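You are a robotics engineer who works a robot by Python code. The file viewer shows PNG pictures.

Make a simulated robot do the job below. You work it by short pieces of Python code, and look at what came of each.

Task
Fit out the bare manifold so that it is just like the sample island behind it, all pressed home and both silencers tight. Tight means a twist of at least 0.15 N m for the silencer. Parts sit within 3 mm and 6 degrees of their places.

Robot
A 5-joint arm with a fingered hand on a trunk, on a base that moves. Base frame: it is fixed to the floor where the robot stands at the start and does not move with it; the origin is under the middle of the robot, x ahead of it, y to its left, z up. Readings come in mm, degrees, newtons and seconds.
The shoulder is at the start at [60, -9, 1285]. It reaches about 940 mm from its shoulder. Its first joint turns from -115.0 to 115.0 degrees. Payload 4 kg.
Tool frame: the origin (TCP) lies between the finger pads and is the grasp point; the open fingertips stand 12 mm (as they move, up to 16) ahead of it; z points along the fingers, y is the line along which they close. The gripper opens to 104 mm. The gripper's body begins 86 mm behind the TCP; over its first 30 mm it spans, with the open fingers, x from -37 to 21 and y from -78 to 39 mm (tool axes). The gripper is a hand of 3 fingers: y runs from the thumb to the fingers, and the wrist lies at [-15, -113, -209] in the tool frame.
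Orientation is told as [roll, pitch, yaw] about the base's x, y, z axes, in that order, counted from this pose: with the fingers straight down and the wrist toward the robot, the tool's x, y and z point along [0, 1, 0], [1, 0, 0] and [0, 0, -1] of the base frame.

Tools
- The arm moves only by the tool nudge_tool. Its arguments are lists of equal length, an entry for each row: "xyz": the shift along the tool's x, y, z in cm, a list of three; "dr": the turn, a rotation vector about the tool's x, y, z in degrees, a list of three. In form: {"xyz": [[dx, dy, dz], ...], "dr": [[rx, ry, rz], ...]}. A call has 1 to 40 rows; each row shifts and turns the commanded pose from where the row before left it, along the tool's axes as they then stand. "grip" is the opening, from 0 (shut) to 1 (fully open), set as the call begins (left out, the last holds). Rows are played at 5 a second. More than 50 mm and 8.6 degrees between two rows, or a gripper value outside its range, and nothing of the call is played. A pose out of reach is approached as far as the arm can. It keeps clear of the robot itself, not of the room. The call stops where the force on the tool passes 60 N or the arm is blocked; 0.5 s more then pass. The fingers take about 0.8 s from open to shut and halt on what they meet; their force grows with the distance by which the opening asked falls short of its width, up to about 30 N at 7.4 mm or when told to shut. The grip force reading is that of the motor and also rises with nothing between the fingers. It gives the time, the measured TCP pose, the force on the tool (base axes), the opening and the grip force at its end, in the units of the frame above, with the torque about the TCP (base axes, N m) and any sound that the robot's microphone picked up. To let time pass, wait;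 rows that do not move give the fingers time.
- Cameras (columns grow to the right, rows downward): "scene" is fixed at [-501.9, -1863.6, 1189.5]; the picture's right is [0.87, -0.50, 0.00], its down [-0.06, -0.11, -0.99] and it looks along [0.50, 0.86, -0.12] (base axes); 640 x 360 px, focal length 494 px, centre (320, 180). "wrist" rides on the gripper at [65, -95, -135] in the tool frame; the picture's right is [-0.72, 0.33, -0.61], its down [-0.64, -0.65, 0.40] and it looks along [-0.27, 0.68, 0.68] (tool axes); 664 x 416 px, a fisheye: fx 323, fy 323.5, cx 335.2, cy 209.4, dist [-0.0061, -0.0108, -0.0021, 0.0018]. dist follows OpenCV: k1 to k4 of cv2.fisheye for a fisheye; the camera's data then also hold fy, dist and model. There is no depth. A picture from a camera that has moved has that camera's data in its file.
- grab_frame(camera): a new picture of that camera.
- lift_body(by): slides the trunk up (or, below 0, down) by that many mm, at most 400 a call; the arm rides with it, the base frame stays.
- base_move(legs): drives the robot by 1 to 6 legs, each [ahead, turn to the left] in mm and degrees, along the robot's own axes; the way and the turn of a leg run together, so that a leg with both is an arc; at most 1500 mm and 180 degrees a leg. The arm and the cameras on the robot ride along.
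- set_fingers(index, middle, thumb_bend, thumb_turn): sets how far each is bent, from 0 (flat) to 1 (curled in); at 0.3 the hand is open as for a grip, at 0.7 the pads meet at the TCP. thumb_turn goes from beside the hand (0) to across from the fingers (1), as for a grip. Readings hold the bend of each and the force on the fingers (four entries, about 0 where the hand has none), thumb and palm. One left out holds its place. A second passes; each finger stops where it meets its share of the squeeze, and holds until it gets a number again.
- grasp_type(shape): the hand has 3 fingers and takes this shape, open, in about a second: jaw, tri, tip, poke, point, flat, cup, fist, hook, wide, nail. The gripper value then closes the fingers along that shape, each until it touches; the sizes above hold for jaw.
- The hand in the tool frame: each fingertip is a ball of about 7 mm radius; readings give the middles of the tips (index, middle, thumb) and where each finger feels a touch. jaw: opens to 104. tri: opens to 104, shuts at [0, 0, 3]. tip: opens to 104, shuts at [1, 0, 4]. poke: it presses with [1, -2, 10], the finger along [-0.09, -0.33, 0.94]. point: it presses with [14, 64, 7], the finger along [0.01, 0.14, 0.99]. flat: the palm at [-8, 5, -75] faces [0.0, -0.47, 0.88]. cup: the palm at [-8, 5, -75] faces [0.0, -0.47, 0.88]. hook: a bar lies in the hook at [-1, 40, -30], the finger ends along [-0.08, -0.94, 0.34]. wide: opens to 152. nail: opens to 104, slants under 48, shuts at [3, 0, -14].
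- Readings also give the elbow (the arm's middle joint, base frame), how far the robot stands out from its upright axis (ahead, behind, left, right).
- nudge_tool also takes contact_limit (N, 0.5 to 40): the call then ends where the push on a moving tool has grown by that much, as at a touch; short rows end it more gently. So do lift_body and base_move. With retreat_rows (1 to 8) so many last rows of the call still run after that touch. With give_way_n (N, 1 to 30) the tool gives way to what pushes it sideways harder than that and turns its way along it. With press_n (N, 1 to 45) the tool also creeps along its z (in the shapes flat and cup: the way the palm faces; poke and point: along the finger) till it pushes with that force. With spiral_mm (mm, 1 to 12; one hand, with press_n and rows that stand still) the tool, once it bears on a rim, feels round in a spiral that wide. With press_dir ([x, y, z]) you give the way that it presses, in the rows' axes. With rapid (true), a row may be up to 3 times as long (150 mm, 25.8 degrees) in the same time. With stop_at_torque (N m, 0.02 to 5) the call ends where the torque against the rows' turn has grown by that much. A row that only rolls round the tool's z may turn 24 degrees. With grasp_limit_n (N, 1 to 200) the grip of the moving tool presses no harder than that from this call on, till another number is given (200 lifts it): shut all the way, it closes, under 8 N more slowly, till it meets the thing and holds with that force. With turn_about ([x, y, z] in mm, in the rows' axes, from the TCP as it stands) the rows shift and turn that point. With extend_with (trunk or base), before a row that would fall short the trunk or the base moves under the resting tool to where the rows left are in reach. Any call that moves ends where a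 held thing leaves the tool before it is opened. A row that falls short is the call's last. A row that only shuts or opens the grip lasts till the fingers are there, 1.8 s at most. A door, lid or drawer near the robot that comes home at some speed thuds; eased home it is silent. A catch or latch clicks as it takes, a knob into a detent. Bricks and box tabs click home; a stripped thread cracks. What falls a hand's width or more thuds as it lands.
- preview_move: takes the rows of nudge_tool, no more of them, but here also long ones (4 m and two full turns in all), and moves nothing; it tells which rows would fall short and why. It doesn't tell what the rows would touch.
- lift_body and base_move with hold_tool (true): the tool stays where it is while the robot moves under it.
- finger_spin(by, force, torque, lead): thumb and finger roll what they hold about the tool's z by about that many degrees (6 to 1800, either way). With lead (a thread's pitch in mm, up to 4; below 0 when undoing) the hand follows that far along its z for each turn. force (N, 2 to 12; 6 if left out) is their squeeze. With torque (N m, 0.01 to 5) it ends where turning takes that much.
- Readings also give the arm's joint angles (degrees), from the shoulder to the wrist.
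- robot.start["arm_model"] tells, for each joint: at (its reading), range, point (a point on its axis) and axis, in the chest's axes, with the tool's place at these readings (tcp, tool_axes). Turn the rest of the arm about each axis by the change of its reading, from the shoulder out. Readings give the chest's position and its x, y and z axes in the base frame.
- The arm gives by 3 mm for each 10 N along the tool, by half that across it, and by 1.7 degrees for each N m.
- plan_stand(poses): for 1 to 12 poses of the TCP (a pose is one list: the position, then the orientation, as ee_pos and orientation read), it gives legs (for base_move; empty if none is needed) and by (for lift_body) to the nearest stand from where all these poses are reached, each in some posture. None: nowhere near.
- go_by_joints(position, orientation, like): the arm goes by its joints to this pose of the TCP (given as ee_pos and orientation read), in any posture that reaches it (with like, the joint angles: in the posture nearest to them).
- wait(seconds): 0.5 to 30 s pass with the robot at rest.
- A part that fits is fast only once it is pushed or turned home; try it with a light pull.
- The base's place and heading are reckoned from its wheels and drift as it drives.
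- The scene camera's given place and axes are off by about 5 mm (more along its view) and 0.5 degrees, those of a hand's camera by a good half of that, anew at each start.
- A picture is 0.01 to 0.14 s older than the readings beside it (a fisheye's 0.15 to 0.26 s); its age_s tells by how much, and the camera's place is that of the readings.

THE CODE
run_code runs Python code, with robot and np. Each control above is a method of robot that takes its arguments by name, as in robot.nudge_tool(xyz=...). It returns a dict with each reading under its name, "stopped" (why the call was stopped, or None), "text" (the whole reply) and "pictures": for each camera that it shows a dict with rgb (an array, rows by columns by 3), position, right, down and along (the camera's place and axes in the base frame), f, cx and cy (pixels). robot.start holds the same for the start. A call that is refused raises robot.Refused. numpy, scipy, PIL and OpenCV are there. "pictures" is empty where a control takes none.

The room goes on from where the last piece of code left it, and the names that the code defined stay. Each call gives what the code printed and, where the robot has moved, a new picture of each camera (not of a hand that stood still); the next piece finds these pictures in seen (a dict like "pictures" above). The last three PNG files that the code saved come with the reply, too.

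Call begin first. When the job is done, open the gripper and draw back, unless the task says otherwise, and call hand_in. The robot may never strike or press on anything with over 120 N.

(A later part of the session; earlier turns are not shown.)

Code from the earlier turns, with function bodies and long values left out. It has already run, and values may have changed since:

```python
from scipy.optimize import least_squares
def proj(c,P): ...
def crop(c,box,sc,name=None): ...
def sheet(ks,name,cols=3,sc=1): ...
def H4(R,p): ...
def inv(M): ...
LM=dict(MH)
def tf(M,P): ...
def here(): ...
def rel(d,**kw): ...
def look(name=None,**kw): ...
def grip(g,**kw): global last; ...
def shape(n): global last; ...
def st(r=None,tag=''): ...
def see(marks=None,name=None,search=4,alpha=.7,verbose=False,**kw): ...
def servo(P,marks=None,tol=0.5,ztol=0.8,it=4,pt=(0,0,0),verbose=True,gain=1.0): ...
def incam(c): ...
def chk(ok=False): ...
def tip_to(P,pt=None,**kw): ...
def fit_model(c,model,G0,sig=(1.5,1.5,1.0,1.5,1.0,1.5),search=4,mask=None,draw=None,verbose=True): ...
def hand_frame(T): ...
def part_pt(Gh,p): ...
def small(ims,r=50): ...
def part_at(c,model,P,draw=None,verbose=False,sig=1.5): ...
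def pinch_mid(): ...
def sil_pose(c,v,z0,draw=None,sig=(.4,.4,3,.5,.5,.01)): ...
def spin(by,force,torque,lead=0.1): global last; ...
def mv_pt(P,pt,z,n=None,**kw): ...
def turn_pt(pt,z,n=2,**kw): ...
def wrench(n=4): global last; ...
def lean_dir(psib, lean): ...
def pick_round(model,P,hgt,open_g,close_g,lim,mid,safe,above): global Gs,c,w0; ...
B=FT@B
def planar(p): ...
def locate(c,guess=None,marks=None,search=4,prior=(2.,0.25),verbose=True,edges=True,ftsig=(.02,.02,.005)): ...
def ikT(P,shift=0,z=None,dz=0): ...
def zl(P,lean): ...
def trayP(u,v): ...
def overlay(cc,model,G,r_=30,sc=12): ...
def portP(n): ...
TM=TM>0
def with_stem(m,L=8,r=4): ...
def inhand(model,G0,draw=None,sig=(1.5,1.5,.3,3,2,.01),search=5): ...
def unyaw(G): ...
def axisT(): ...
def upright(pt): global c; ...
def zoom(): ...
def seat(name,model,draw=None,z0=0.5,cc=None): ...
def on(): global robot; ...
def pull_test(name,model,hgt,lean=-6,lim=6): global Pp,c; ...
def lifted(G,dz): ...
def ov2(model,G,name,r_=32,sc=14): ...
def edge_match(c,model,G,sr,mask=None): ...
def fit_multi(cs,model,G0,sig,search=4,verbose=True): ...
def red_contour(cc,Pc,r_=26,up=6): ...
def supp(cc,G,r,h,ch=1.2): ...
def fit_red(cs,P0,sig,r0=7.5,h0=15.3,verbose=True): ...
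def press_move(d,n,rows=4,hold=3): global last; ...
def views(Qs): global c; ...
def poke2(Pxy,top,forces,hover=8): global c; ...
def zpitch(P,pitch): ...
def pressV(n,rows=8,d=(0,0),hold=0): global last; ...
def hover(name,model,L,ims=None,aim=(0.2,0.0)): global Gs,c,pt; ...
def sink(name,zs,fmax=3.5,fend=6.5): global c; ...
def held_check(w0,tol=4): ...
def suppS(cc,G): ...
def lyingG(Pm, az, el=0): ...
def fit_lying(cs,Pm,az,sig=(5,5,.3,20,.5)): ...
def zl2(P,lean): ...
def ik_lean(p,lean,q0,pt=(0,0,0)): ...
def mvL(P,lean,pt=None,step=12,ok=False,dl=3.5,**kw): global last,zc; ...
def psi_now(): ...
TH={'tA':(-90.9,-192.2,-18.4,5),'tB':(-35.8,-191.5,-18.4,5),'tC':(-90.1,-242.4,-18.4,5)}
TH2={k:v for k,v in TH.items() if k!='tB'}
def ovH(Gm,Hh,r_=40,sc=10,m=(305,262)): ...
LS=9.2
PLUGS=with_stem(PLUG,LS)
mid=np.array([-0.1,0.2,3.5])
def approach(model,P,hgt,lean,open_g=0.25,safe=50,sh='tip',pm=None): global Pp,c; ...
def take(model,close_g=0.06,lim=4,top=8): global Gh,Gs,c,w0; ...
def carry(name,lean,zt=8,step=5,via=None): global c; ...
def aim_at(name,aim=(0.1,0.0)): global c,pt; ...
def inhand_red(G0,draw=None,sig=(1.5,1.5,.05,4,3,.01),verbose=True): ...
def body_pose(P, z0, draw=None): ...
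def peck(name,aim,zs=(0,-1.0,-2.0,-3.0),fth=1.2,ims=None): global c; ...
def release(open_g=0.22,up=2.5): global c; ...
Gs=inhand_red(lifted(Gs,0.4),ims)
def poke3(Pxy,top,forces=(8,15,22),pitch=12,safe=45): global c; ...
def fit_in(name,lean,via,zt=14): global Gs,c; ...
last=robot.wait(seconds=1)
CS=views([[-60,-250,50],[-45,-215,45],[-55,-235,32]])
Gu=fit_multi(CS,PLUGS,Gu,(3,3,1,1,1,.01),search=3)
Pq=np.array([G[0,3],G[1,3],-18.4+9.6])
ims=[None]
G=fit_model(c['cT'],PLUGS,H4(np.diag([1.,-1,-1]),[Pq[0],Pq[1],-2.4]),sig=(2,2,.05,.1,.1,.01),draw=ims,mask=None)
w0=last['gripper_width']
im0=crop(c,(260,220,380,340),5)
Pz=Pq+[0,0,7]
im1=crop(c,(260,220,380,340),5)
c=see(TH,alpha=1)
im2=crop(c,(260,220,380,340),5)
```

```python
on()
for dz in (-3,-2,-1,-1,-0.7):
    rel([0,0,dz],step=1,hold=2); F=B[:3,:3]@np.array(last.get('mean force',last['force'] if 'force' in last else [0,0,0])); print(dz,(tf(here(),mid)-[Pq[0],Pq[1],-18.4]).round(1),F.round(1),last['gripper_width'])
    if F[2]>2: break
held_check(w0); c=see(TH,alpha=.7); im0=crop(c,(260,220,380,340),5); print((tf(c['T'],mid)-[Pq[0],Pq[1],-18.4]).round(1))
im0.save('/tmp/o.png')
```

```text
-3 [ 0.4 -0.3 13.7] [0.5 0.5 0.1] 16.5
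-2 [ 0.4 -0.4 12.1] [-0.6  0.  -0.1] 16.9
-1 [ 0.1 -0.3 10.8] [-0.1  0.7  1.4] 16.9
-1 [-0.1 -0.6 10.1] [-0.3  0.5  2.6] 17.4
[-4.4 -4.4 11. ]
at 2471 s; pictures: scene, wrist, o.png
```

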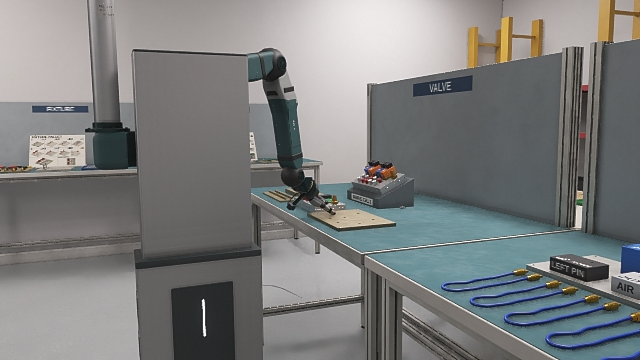

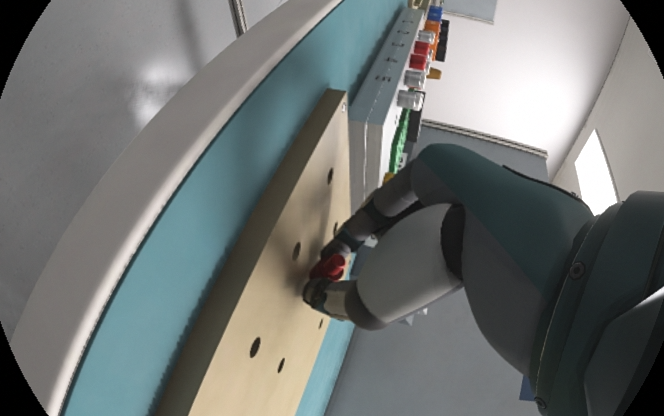

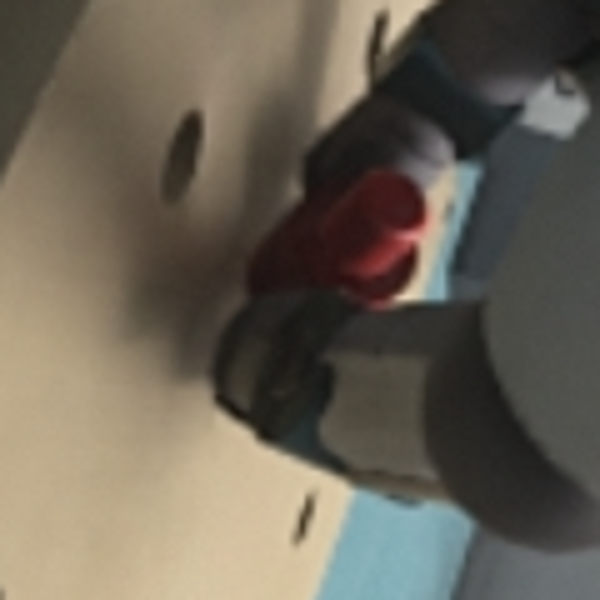

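```python
on()
ps=np.radians(psi_now()[0]+90); ax=np.array([np.cos(ps),np.sin(ps),0]); ims=[]
for k in range(3):
    rel(ax*2.5+[0,0,-0.5 if k else 0],step=.8,hold=2); F=B[:3,:3]@np.array(last['mean force']); print((tf(here(),mid)-[Pq[0],Pq[1],-18.4]).round(1),F.round(1),last['gripper_width'],last['touch'] if 'touch' in last else None)
    c=look(None); ims.append(crop(c,(260,220,380,340),5)); held_check(w0)
    if F[2]>3: break
st(); sheet(ims,'/tmp/o.png',3)
```

```text
[-6.  -3.   9.6] [ 0.1 -0.3  0.8] 13.7 [[0.3, 9.4, 2.7], None, [1.8, -9.5, 7.0]]
[-7.8 -2.   9.3] [0.8 0.1 0.5] 10.5 [[0.8, 8.7, 5.1], None, [0.7, -7.5, 3.9]]
Traceback (most recent call last):
  File "code200", line 5, in <module>
    c=look(None); ims.append(crop(c,(260,220,380,340),5)); held_check(w0)
                                                           ~~~~~~~~~~^^^^
  File "code149", line 24, in held_check
    if last['gripper_width']<7 or last['grip_force']<1.5 or abs(last['gripper_width']-w0)>max(tol,4.2): raise Halt(f"grip changed {last['gripper_width']} {last['grip_force']}")
                                                                                                        ^^^^^^^^^^^^^^^^^^^^^^^^^^^^^^^^^^^^^^^^^^^^^^^^^^^^^^^^^^^^^^^^^^^^^^^^
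Halt: grip changed 10.5 3.3
at 2475 s; pictures: scene, wrist
```

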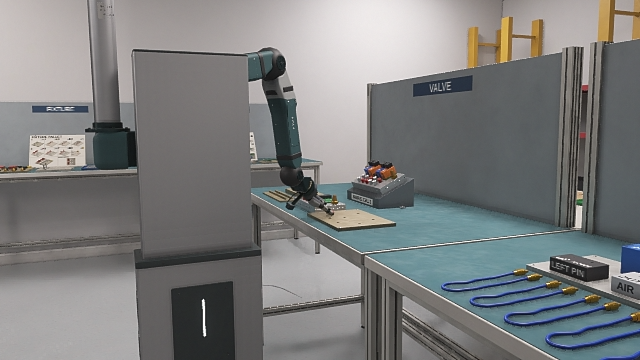

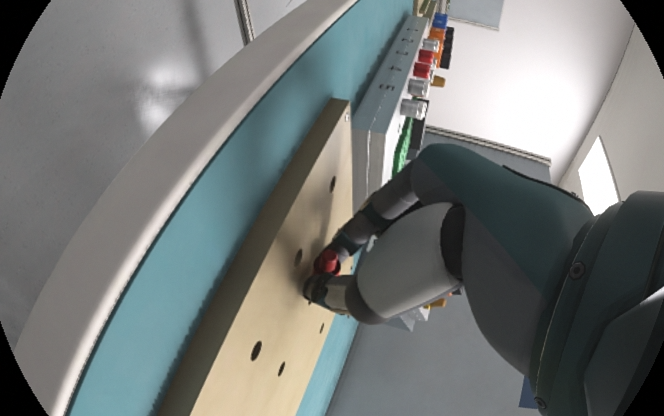

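```python
on()
last=robot.wait(seconds=0.5); st(); print(last['fingertips'])
c=look(None); ims.append(crop(c,(260,220,380,340),5)); sheet(ims,'/tmp/o.png',3)
```

```text
pos [ -68.2 -237.5   -7.1] ori [-50.    0.9  80.5] F [-0.1 -0.1  0.6] w 10.5 gf 3.5 ff [2.2, 0.1, 0.0, 0.0, 2.2, 0.1]  {'touch': [[0.4, 9.6, 4.3], None, [1.1, -7.0, 3.8]]}
[[1.6, 11.0, 2.4], [-9.2, -3.4, -53.5], [-0.3, -10.9, 3.9]]
at 2476 s; pictures: scene, wrist, o.png
```

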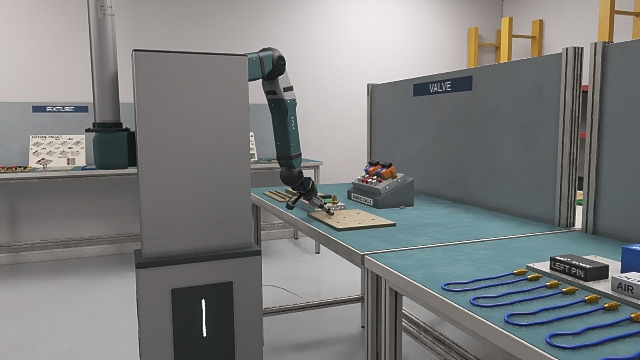

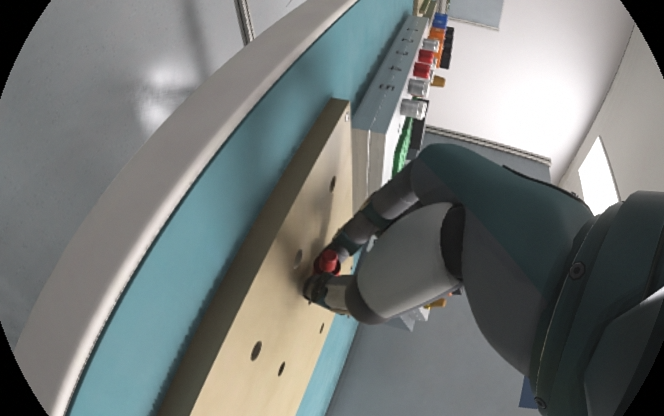

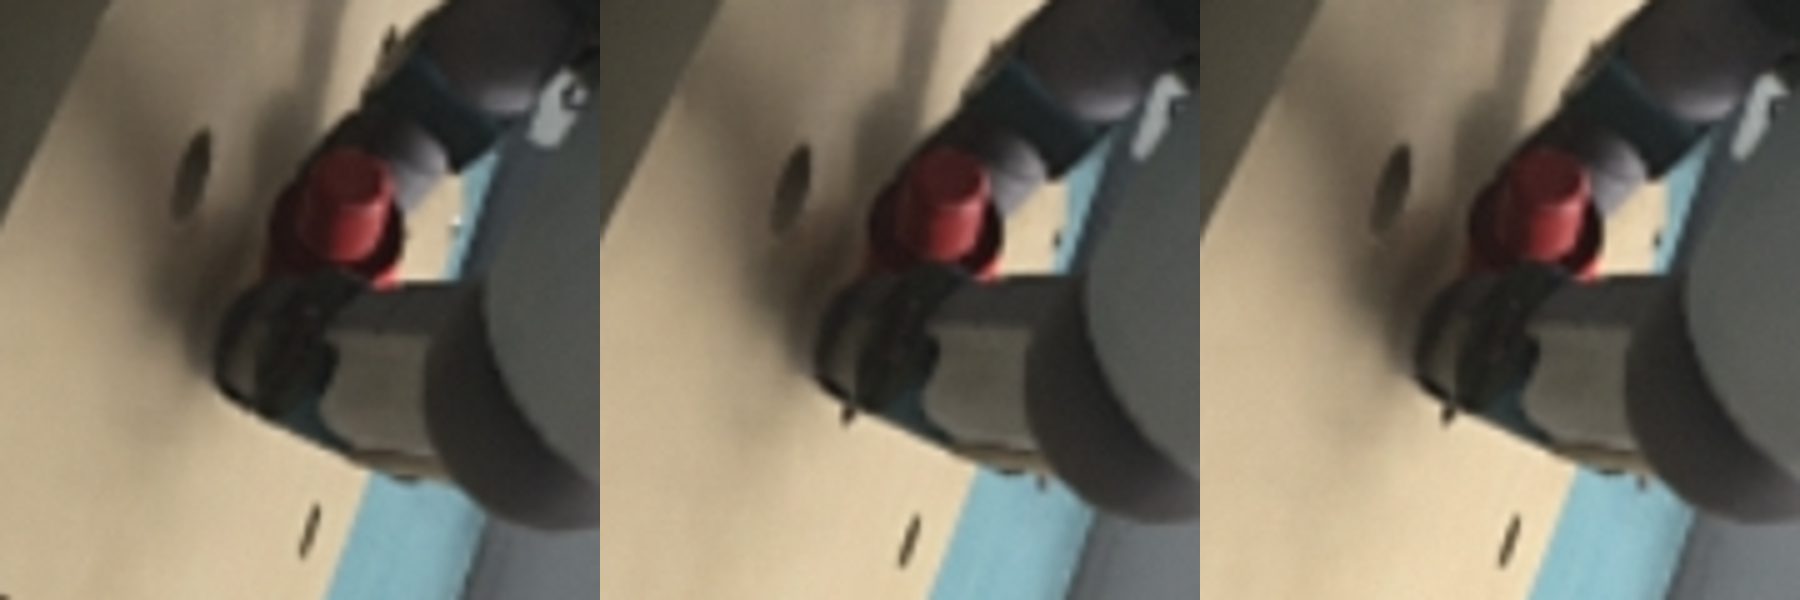

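```python
on(); ims=[]
grip(0.19); st(); c=look(None); ims.append(crop(c,(260,220,380,340),5))
grip(0.06,grasp_limit_n=3); st(); w0=last['gripper_width']; c=look(None); ims.append(crop(c,(260,220,380,340),5))
Pz=tf(here(),mid); print(Pz)
mvL(Pz,-38,dl=2); st(); c=look(None); ims.append(crop(c,(260,220,380,340),5))
sheet(ims,'/tmp/o.png',3)
```

```text
pos [ -68.3 -237.5   -7.4] ori [-50.    0.9  80.5] F [-0.1 -0.2  0.4] w 18.5 gf 0.0 ff [0.1, 0.0, 0.0, 0.0, 0.0, 0.0]  
 pos [ -68.2 -237.4   -7.1] ori [-50.    0.7  80.4] F [0.1 0.1 0.1] w 12.4 gf 2.4 ff [4.1, 0.0, 0.1, 0.1, 2.9, 0.0]  {'touch': [[1.3, 11.2, 7.9], None, [0.2, -6.7, 3.4]]}
[ -65.40265685 -237.65903293   -9.28023034]
 pos [ -70.  -237.2   -6.4] ori [-38.2  -0.2  73.3] F [ 0.9 -0.9  4.5] w 12.1 gf 2.9 ff [5.8, 0.0, 0.0, 0.1, 3.2, 0.0]  {'touch': [[2.2, 11.7, 7.8], None, [0.2, -8.1, 4.3]]}
at 2481 s; pictures: scene, wrist, o.png
```

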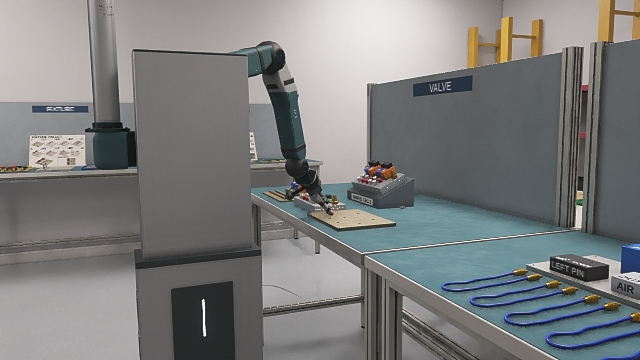

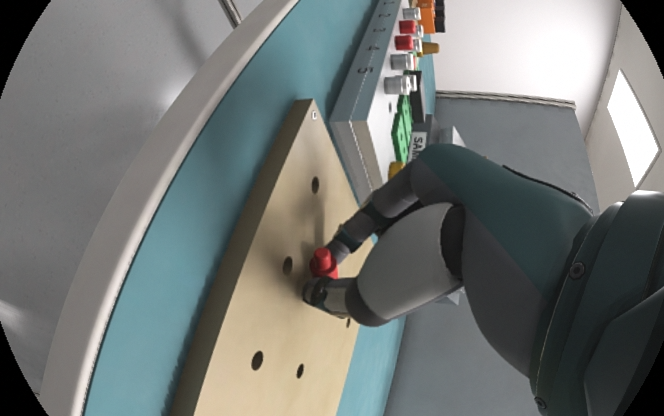

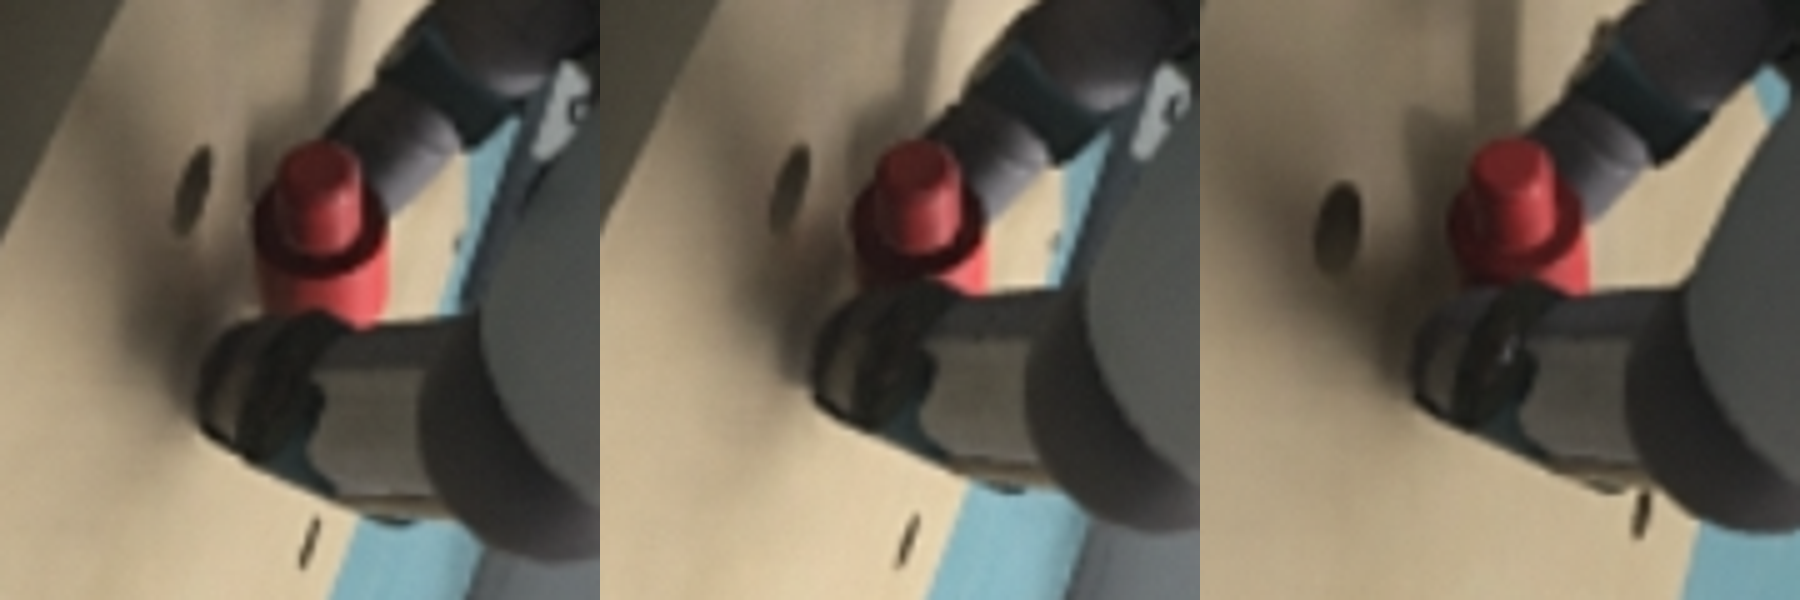

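```python
on(); ims=[]
Pz=tf(here(),mid)+[0,0,0.9]
for ln in (-26,-14,-3):
    mvL(Pz,ln,dl=2); F=B[:3,:3]@np.array(last['force']); st(); c=see(TH,search=9,alpha=0); print('  h',(tf(c['T'],mid)[2]+18.4).round(1),(tf(c['T'],mid)-tf(here(),mid)).round(1)); ims.append(crop(c,(260,220,380,340),5))
    if F[2]>2.5: Pz[2]+=0.6
    if last['gripper_width']<7 or last['grip_force']<1: break
sheet(ims,'/tmp/o.png',3)
```

```text
Traceback (most recent call last):
  File "code203", line 4, in <module>
    mvL(Pz,ln,dl=2); F=B[:3,:3]@np.array(last['force']); st(); c=see(TH,search=9,alpha=0); print('  h',(tf(c['T'],mid)[2]+18.4).round(1),(tf(c['T'],mid)-tf(here(),mid)).round(1)); ims.append(crop(c,(260,220,380,340),5))
                                         ~~~~^^^^^^^^^
KeyError: 'force'
at 2483 s; pictures: scene, wrist
```

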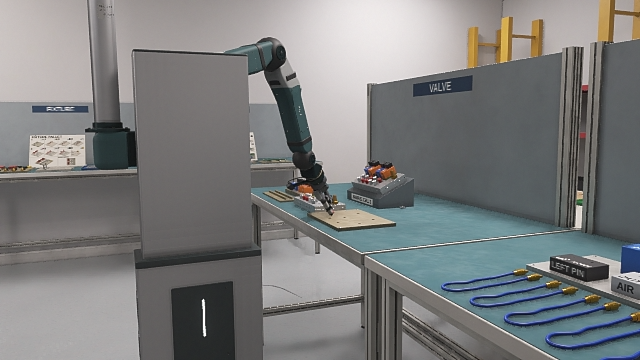

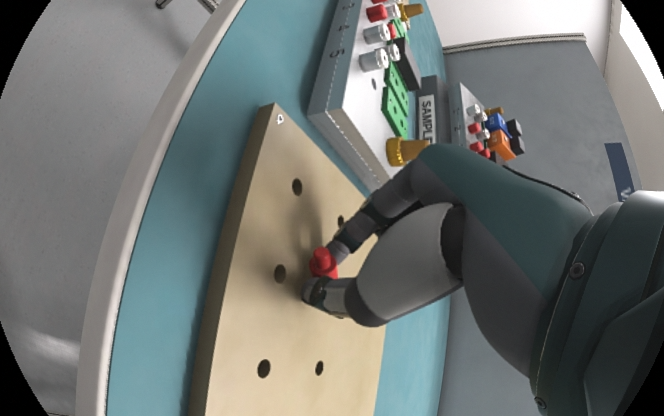

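```python
on(); print([k for k in last if k not in('pictures','text')]); st()
c=see(TH,search=9,alpha=0,verbose=True); print('  h',(tf(c['T'],mid)[2]+18.4).round(1),(tf(c['T'],mid)-tf(here(),mid)).round(1)); crop(c,(260,220,380,340),7,'/tmp/o.png')
```

```text
['stopped', 'clock', 'ee_pos', 'orientation', 'ft_force', 'moment', 'gripper_width', 'grip_force', 'shape', 'bend', 'finger forces', 'fingertips', 'touch', 'joint angles', 'elbow', "joints allow a turn about the tool's z of", 'trunk travel left (down, up)', 'robot x, y, heading', 'stands out', 'chest position', 'chest axes']
 pos [ -66.2 -238.3   -4.2] ori [-26.1   0.4  63.4] F [-0.   0.1  0.8] w 12.7 gf 2.6 ff [2.7, 0.0, 0.0, 0.0, 3.2, 0.0]  {'touch': [[0.6, 7.8, 3.1], None, [1.0, -8.6, 4.6]]}
loc n 2 edges ['mF', 'mR', 'tL', 'tF'] med 0.05 pos [ -63.86 -235.08   -4.98] ori [-26.4    0.53  63.26] corr [ 2.85  3.55 -0.48 -0.34 -0.38 -0.24  0.    0.01  0.  ] sd [0.29 0.15 0.32]
  h 10.3 [ 2.8  3.6 -0.6]
at 2483 s; pictures: scene, wrist, o.png
```

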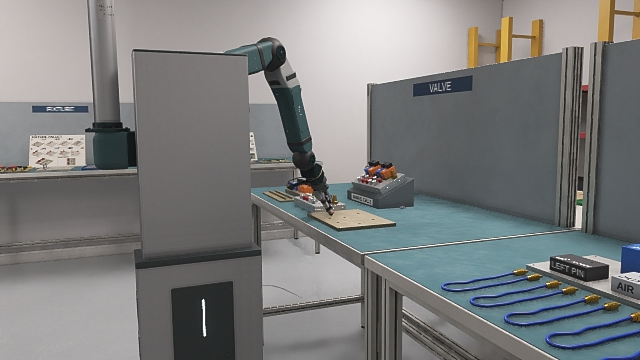

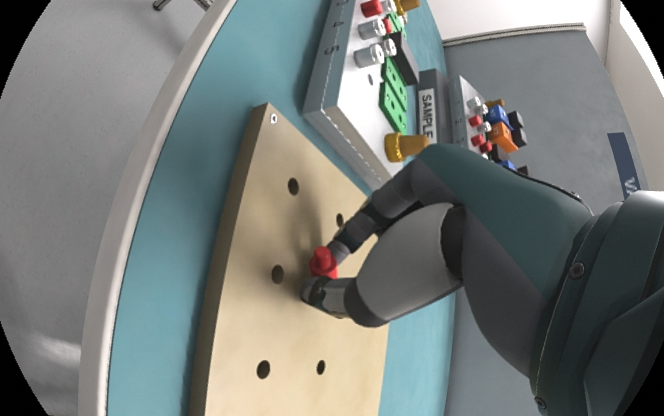

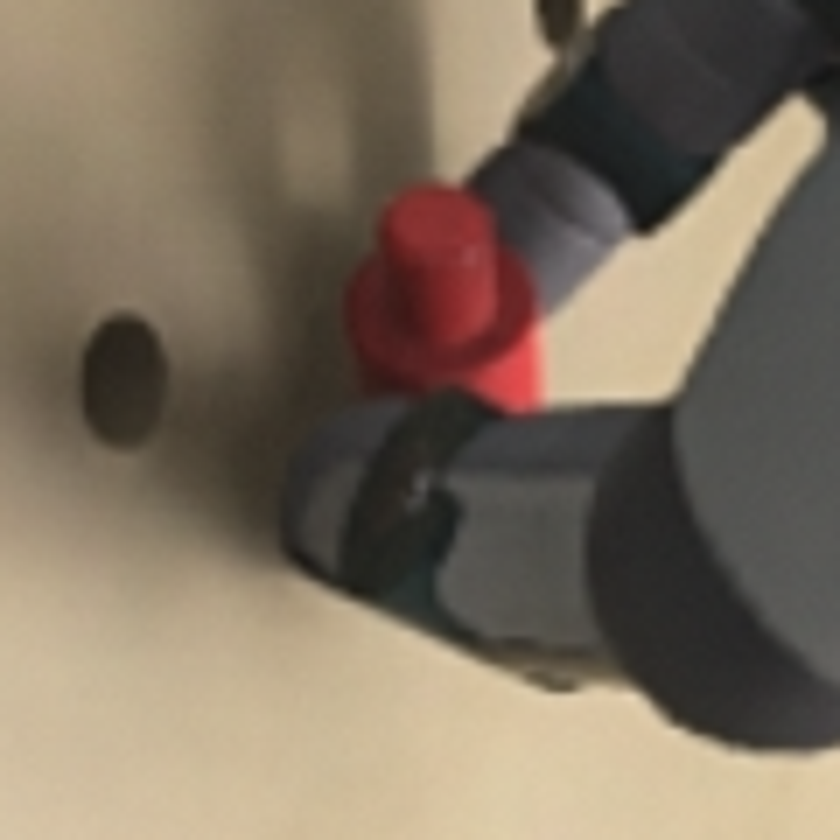

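```python
on(); ims=[]
c=see(TH,search=9,alpha=1)
def Fz(): return (B[:3,:3]@np.array(last['ft_force']))[2]
for ln in (-14,-2):
    grip(0.19); c=see(TH,alpha=.7); ims.append(crop(c,(260,220,380,340),4))
    grip(0.06,grasp_limit_n=3); st(); Pz=tf(here(),mid); Pz[2]=-18.4+10.2
    mvL(Pz,ln,dl=2); st(); c=see(TH,alpha=.7); print('  h',(tf(c['T'],mid)[2]+18.4).round(1)); ims.append(crop(c,(260,220,380,340),4))
    if last['gripper_width']<7 or last['grip_force']<1: break
sheet(ims,'/tmp/o.png',2)
```

```text
pos [ -64.2 -234.7   -4.7] ori [-25.9   0.3  63.4] F [0.4 0.2 1.2] w 13.0 gf 2.7 ff [3.7, 0.0, 0.0, 0.0, 2.1, 0.1]  {'touch': [[2.7, 10.7, 7.6], None, [0.9, -7.9, 3.5]]}
 pos [ -64.9 -234.    -4.5] ori [-14.    0.2  49.8] F [-0.3  0.1  1.6] w 10.0 gf 2.9 ff [4.1, 0.0, 0.1, 0.1, 3.2, 0.1]  {'touch': [[1.8, 7.2, 6.3], None, [0.7, -8.7, 4.0]]}
  h 10.6
 pos [ -62.9 -233.7   -4.9] ori [-14.    0.2  49.8] F [0.4 0.2 0.8] w 9.7 gf 3.7 ff [3.9, 0.1, 0.0, 0.1, 3.7, 0.1]  {'touch': [[2.0, 5.9, 4.1], None, [1.2, -8.9, 4.0]]}
 pos [ -63.8 -234.3   -4.9] ori [-2.1  0.2 33.6] F [0.2 0.2 1.1] w 8.9 gf 3.4 ff [4.0, 0.1, 0.0, 0.0, 3.7, 0.1]  {'touch': [[2.5, 6.9, 5.2], None, [0.8, -8.3, 3.8]]}
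  h 9.8
at 2493 s; pictures: scene, wrist, o.png
```

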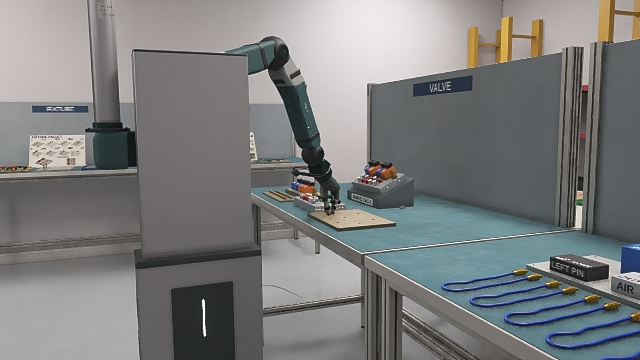

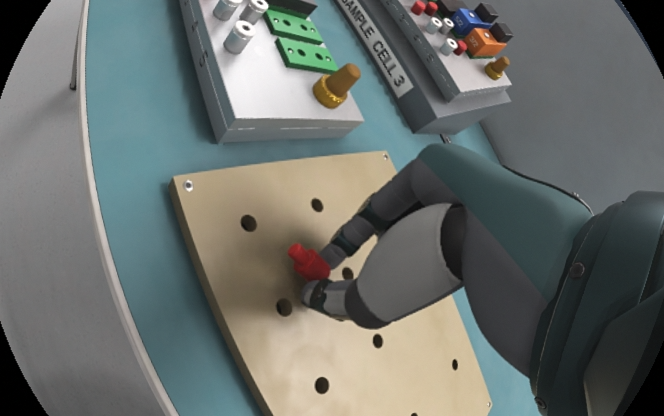

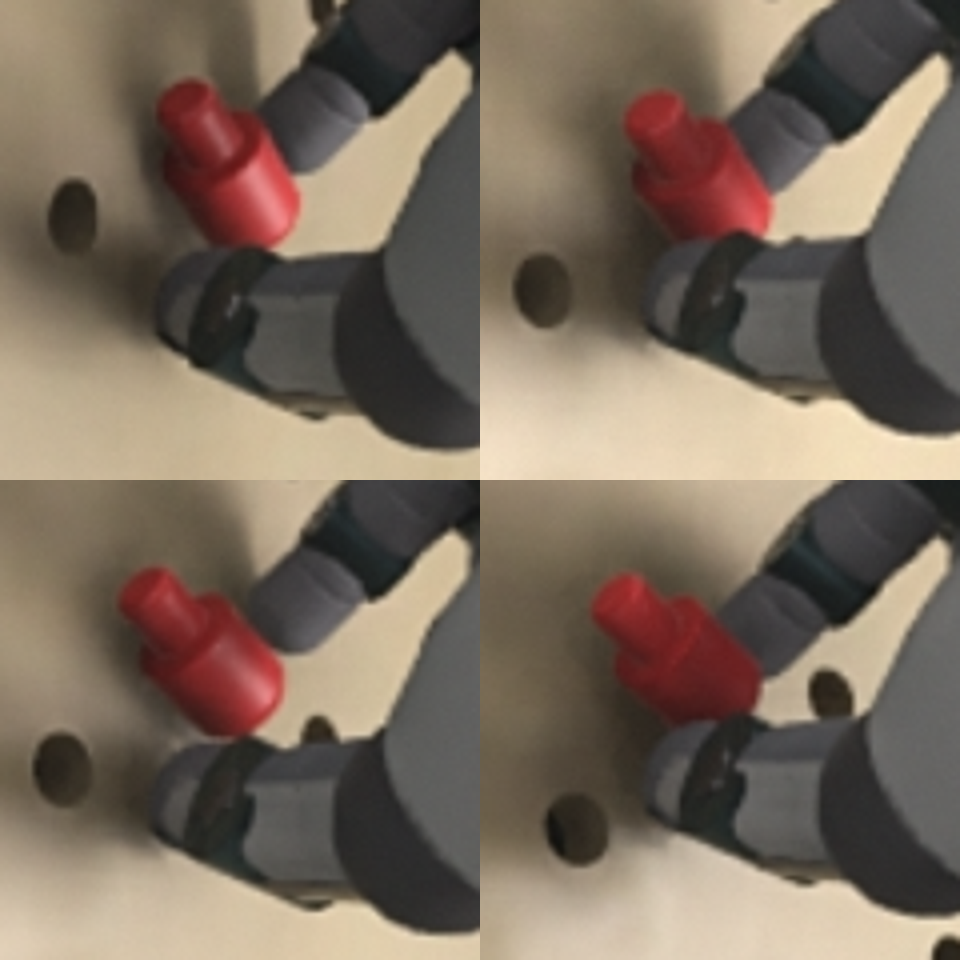

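```python
on(); ims=[]
grip(0.22); rel([0,0,1],step=1); grip(0.3); c=see(TH,alpha=1); CS=[c['cT']]
ps=np.radians(psi_now()[0]+90); P0=tf(c['T'],mid)+4*np.array([np.cos(ps),np.sin(ps),0]); P0[2]=-18.4+7.45
rel([0,0,14],step=3); c=see(TH,alpha=1); CS.append(c['cT'])
Pm,az=fit_lying(CS,P0,np.degrees(ps))
sheet([overlay(cc,PLUGS,lyingG(Pm,az),r_=40,sc=9) for cc in CS],'/tmp/o.png',2); print(psi_now())
```

```text
lying [ -71.46 -229.7    -5.14] az 128.1 el -0.1 rms px 0.51
[33.7 -2.5 -0.3]
at 2498 s; pictures: scene, wrist, o.png
```

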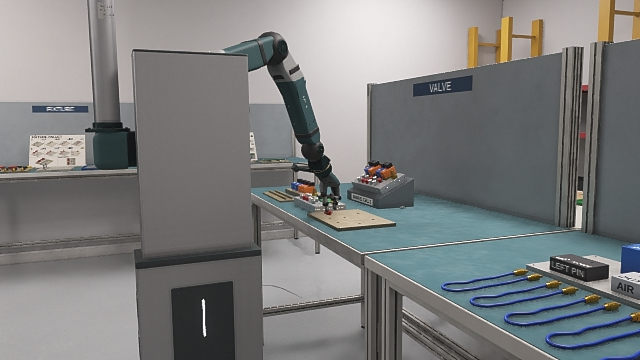

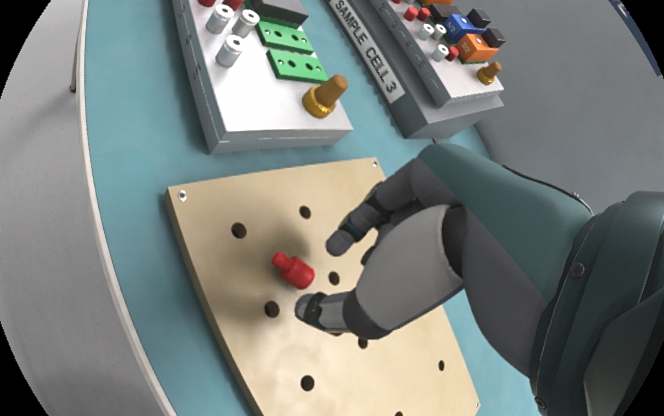

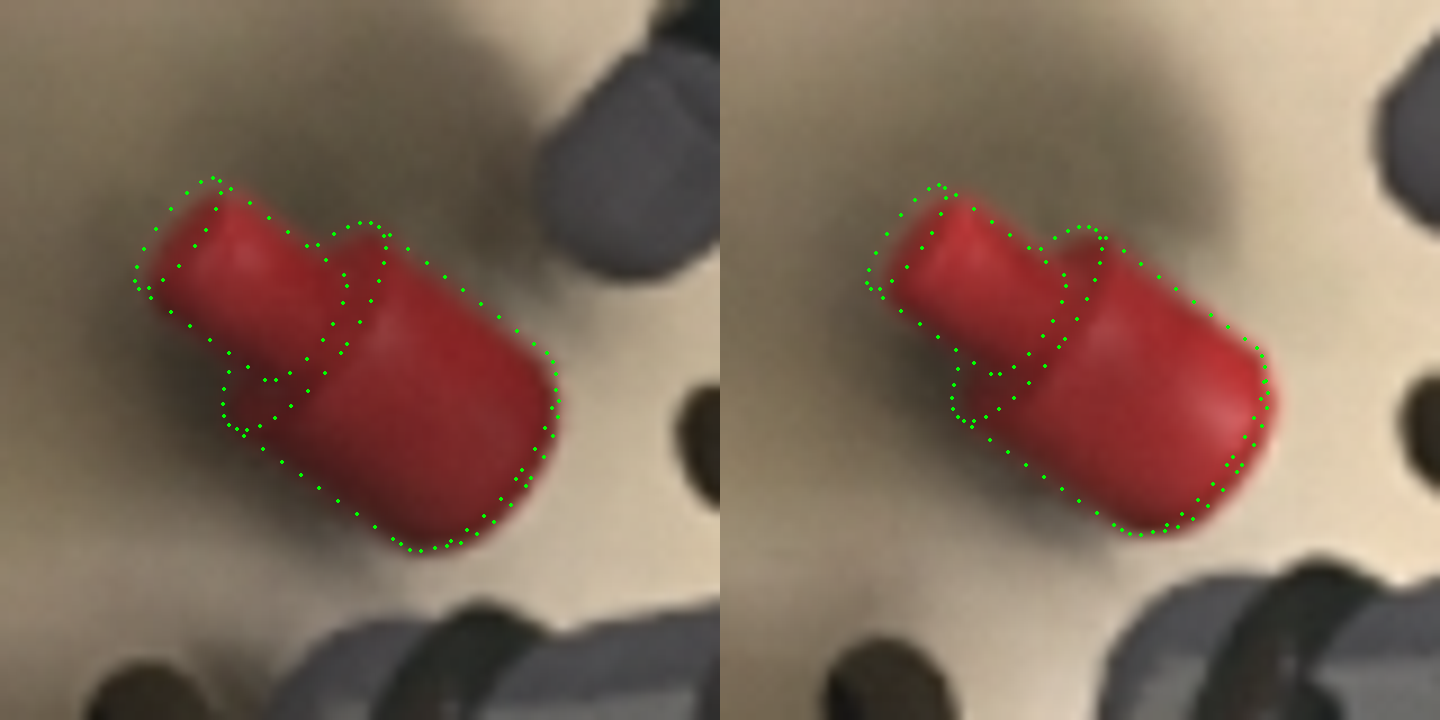

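```python
on()
def fit_lying2(cs,Pm,az,search=5):
    x=np.zeros(3); Pm=np.array(Pm,float)
    Gf=lambda x: lyingG(Pm+[x[0],x[1],0],az+x[2])
    for it,sr in enumerate((search,3,2,1.8)):
        ms=[edge_match(cc,PLUGS,Gf(x),sr) for cc in cs]
        def f(x):
            r=np.concatenate([((proj(cc,tf(Gf(x),m[0]))-m[1])*m[2]).sum(1) for cc,m in zip(cs,ms)])/.3; fs=2 if it else 4
            return np.r_[np.sign(r)*np.sqrt(np.log1p((r/fs)**2))*fs/2,x/[5,5,20]]
        so=least_squares(f,x); x=so.x
    print('lying',(Pm+[x[0],x[1],0]).round(2),'az',(az+x[2]).round(1),'med',np.median(np.abs(so.fun[:-3])*.6).round(2)); return Pm+[x[0],x[1],0],az+x[2]
cp=CS[1]['position']; d=Pm-cp; P1=cp+d*(-10.95-cp[2])/d[2]; print(P1)
Pm,az=fit_lying2(CS,P1,az)
sheet([overlay(cc,PLUGS,lyingG(Pm,az),r_=40,sc=9) for cc in CS],'/tmp/o.png',2)
```

```text
[ -67.03728001 -229.76814201  -10.95      ]
lying [ -66.52 -230.54  -10.95] az 127.2 med 0.36
at 2498 s; pictures: o.png
```

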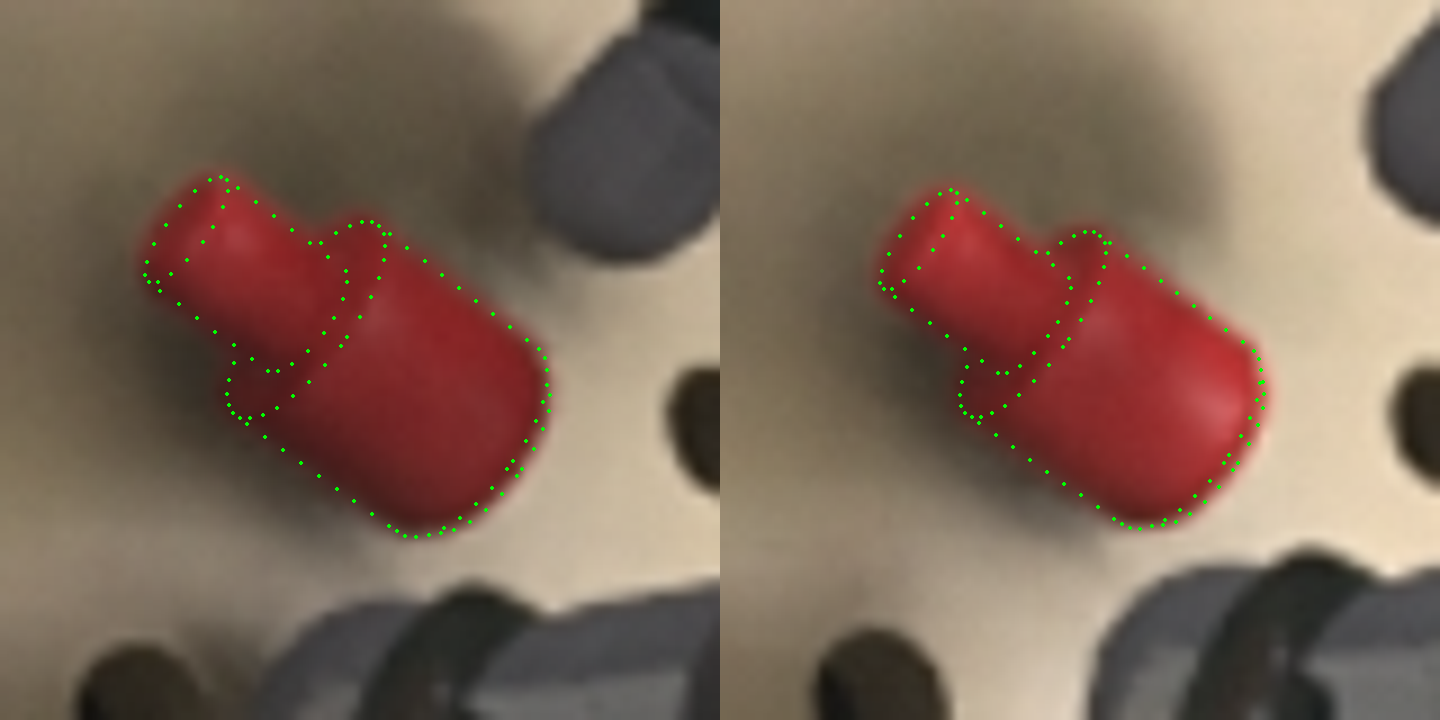

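```python
import linecache
on()
def down_on(Pm,lean):
    global c
    mvL(Pm+[0,0,12],lean,step=4); c=see(TH,alpha=1)
    tip_to(Pm+[0,0,4],pt=mid,step=3,contact_limit=3); c=servo(Pm+[0,0,3.2],TH,pt=mid,tol=.45,ztol=.8,gain=.7,verbose=False)
    F0z=wrench(2)[0]
    for k in range(6):
        rel([0,0,-0.6],hold=3); F=B[:3,:3]@np.array(last['mean force'])-F0z; c=see(TH); print((tf(c['T'],mid)-Pm).round(2),F.round(1),last.get('touch'))
        if F[2]>0.7 or tf(c['T'],mid)[2]<Pm[2]+0.3: break
    print(psi_now())
grip(0.26); down_on(Pm,-5); ims=[crop(c,(260,220,380,340),5)]
grip(0.06,grasp_limit_n=3.5); st(); c=look(None); ims.append(crop(c,(260,220,380,340),5))
Pz=tf(here(),mid)+[0,0,0.6]
mvL(Pz,9,dl=2); st(); c=see(TH); ims.append(crop(c,(260,220,380,340),5)); print(psi_now())
sheet(ims,'/tmp/o.png',3)
```

```text
[-0.2  -0.6   2.39] [ 0.1 -0.   0.1] None
[-0.21 -0.6   2.36] [-0.2 -0.3 -0.2] None
[-0.03 -0.49  1.9 ] [ 0.5 -0.5  0.7] [[3.2, 21.9, 12.3], None, None]
[37.8 -5.1 -0.1]
 pos [ -67.4 -231.9   -5.1] ori [-4.8 -0.1 37.9] F [0.2 0.1 1.7] w 15.0 gf 3.5 ff [2.4, 0.0, 0.1, 0.0, 3.0, 0.0]  {'touch': [[1.1, 7.8, 3.8], None, [0.7, -10.5, 5.2]]}
 pos [ -67.  -230.4   -4.1] ori [ 9.   0.1 18.4] F [-0.1 -1.   0.2] w 15.4 gf 3.2 ff [2.6, 0.0, 0.0, 0.0, 2.6, 0.1]  {'touch': [[0.6, 8.1, 4.1], None, [0.1, -8.9, 3.7]]}
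[18.7  9.1 -0.2]
at 2512 s; pictures: scene, wrist, o.png
```

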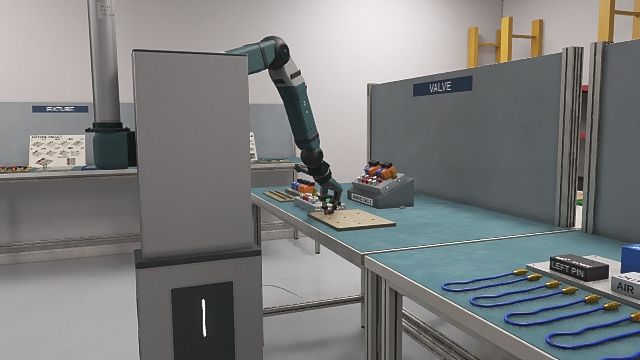

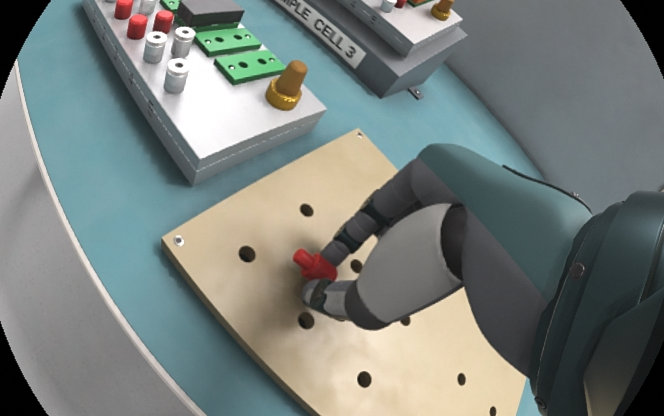

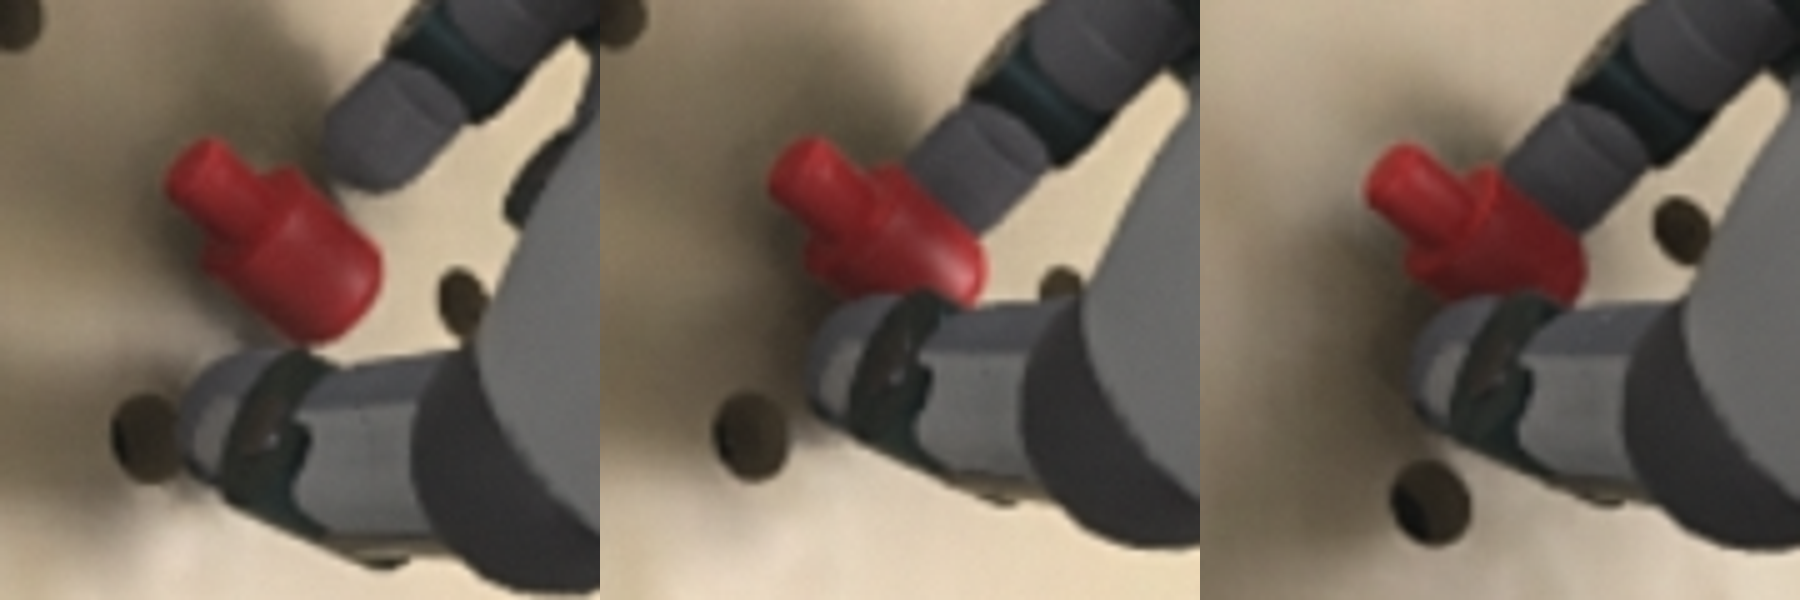

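```python
on()
rel([0,0,-0.6]); grip(0.2); grip(0.27); c=see(TH,alpha=1); CS=[c['cT']]; P0=tf(c['T'],mid); P0[2]=-10.95
rel([0,0,12],step=3); c=see(TH,alpha=1); CS.append(c['cT'])
Pm,az=fit_lying2(CS,P0,108.5); ims=[overlay(cc,PLUGS,lyingG(Pm,az),r_=40,sc=7) for cc in CS]
down_on(Pm,9); Pm,az=fit_lying2([c['cT']],Pm,az,search=3); print((tf(c['T'],mid)-Pm).round(2))
ims.append(overlay(c['cT'],PLUGS,lyingG(Pm,az),r_=40,sc=7)); sheet(ims,'/tmp/o.png',3)
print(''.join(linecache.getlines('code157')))
```

```text
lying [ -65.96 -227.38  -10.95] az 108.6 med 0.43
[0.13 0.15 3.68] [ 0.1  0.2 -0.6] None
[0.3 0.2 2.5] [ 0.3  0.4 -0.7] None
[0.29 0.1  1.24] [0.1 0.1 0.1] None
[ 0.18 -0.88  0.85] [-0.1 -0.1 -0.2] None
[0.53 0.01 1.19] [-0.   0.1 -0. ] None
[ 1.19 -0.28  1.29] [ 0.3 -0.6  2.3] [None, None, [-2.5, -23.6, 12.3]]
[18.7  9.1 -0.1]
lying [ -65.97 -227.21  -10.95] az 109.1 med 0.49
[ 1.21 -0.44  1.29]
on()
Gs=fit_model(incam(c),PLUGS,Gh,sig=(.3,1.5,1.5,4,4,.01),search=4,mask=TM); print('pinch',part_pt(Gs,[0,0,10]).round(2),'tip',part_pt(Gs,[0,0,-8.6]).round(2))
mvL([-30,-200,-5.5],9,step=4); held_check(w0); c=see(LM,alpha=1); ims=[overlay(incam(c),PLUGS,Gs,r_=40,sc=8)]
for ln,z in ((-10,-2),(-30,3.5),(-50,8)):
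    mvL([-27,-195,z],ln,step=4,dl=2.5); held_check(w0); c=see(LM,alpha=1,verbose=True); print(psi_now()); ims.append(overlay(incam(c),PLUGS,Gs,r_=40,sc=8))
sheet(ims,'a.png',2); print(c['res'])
at 2530 s; pictures: scene, wrist, o.png
```

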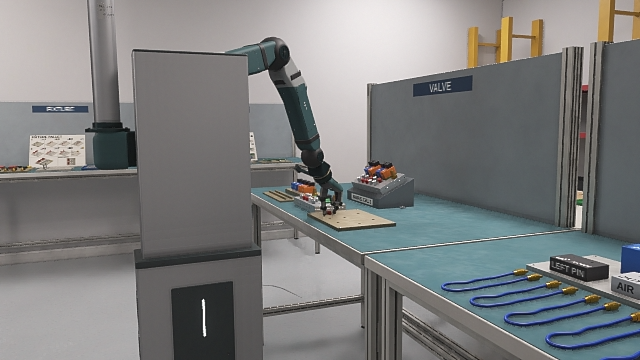

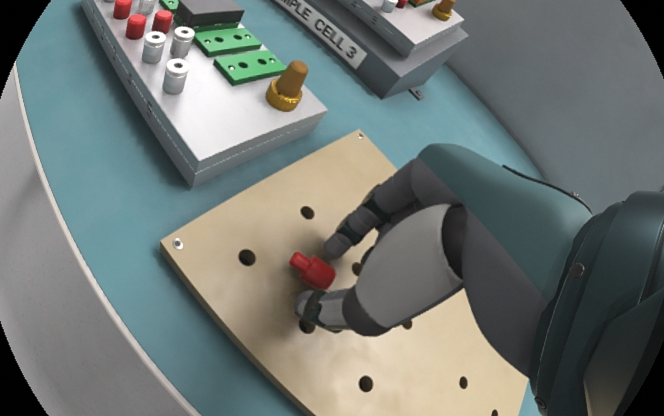

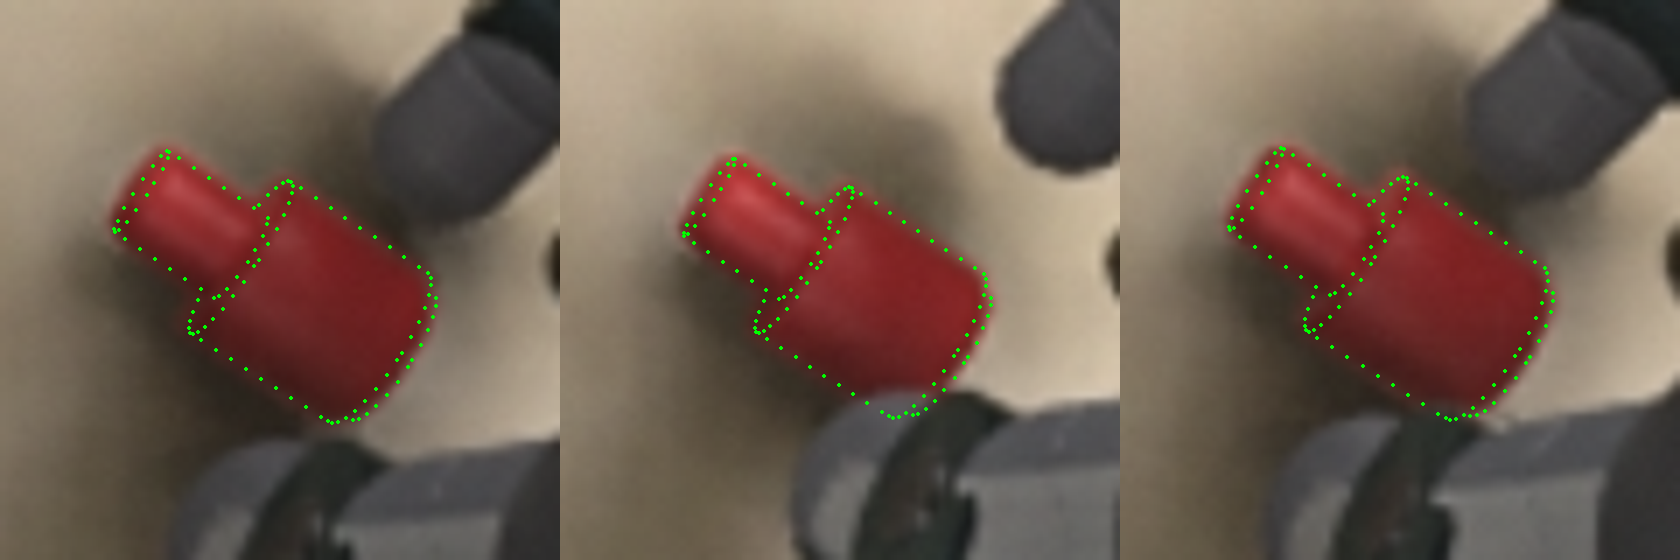

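```python
on()
rel([0,0,0.3]); c=see(TH)
Gh=inv(hand_frame(c['T']))@lyingG(Pm,az)
grip(0.06,grasp_limit_n=4); st(); w0=last['gripper_width']
rel([0,0,4],step=1); st(); held_check(w0); c=see(TH)
Gs=fit_model(incam(c),PLUGS,Gh,sig=(.3,1.5,1.5,4,4,.01),search=4,mask=TM); print('pinch',part_pt(Gs,[0,0,10]).round(2),'tip',part_pt(Gs,[0,0,-LS]).round(2))
ims=[overlay(incam(c),PLUGS,Gs,r_=40,sc=8)]
mvL([-42,-208,-5.5],9,step=4); held_check(w0); c=see(TH2,alpha=1)
for ln,z in ((-10,-2),(-30,3.5),(-50,8)):
    mvL([-27,-195,z],ln,step=4,dl=2.5); held_check(w0); c=see({**LM,**TH2},alpha=1 if ln>-40 else .5,verbose=True); print(psi_now()); ims.append(overlay(incam(c),PLUGS,Gs,r_=40,sc=8))
sheet(ims,'a.png',2); print(c['res'])
```

```text
pos [ -65.9 -228.3   -6.6] ori [ 9.   0.3 18.6] F [-1.4 -0.7  2.7] w 25.3 gf 3.3 ff [0.3, 0.0, 0.0, 0.1, 0.1, 0.0] STOP stopped in row 1: the held thing left the tool; the commanded pose is now the measured one {'touch': [[-4.9, 17.1, 10.8], None, None]}
 pos [ -65.6 -228.1   -4. ] ori [ 9.   0.3 18.6] F [-0.5 -0.4  0.3] w 16.8 gf 3.3 ff [1.6, 0.1, 0.0, 0.1, 1.7, 0.0]  {'touch': [[0.4, 8.2, 4.7], None, [-0.1, -7.7, 2.8]]}
Traceback (most recent call last):
  File "code211", line 5, in <module>
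    rel([0,0,4],step=1); st(); held_check(w0); c=see(TH)
                               ~~~~~~~~~~^^^^
  File "code149", line 24, in held_check
    if last['gripper_width']<7 or last['grip_force']<1.5 or abs(last['gripper_width']-w0)>max(tol,4.2): raise Halt(f"grip changed {last['gripper_width']} {last['grip_force']}")
                                                                                                        ^^^^^^^^^^^^^^^^^^^^^^^^^^^^^^^^^^^^^^^^^^^^^^^^^^^^^^^^^^^^^^^^^^^^^^^^
Halt: grip changed 16.8 3.3
at 2534 s; pictures: scene, wrist
```

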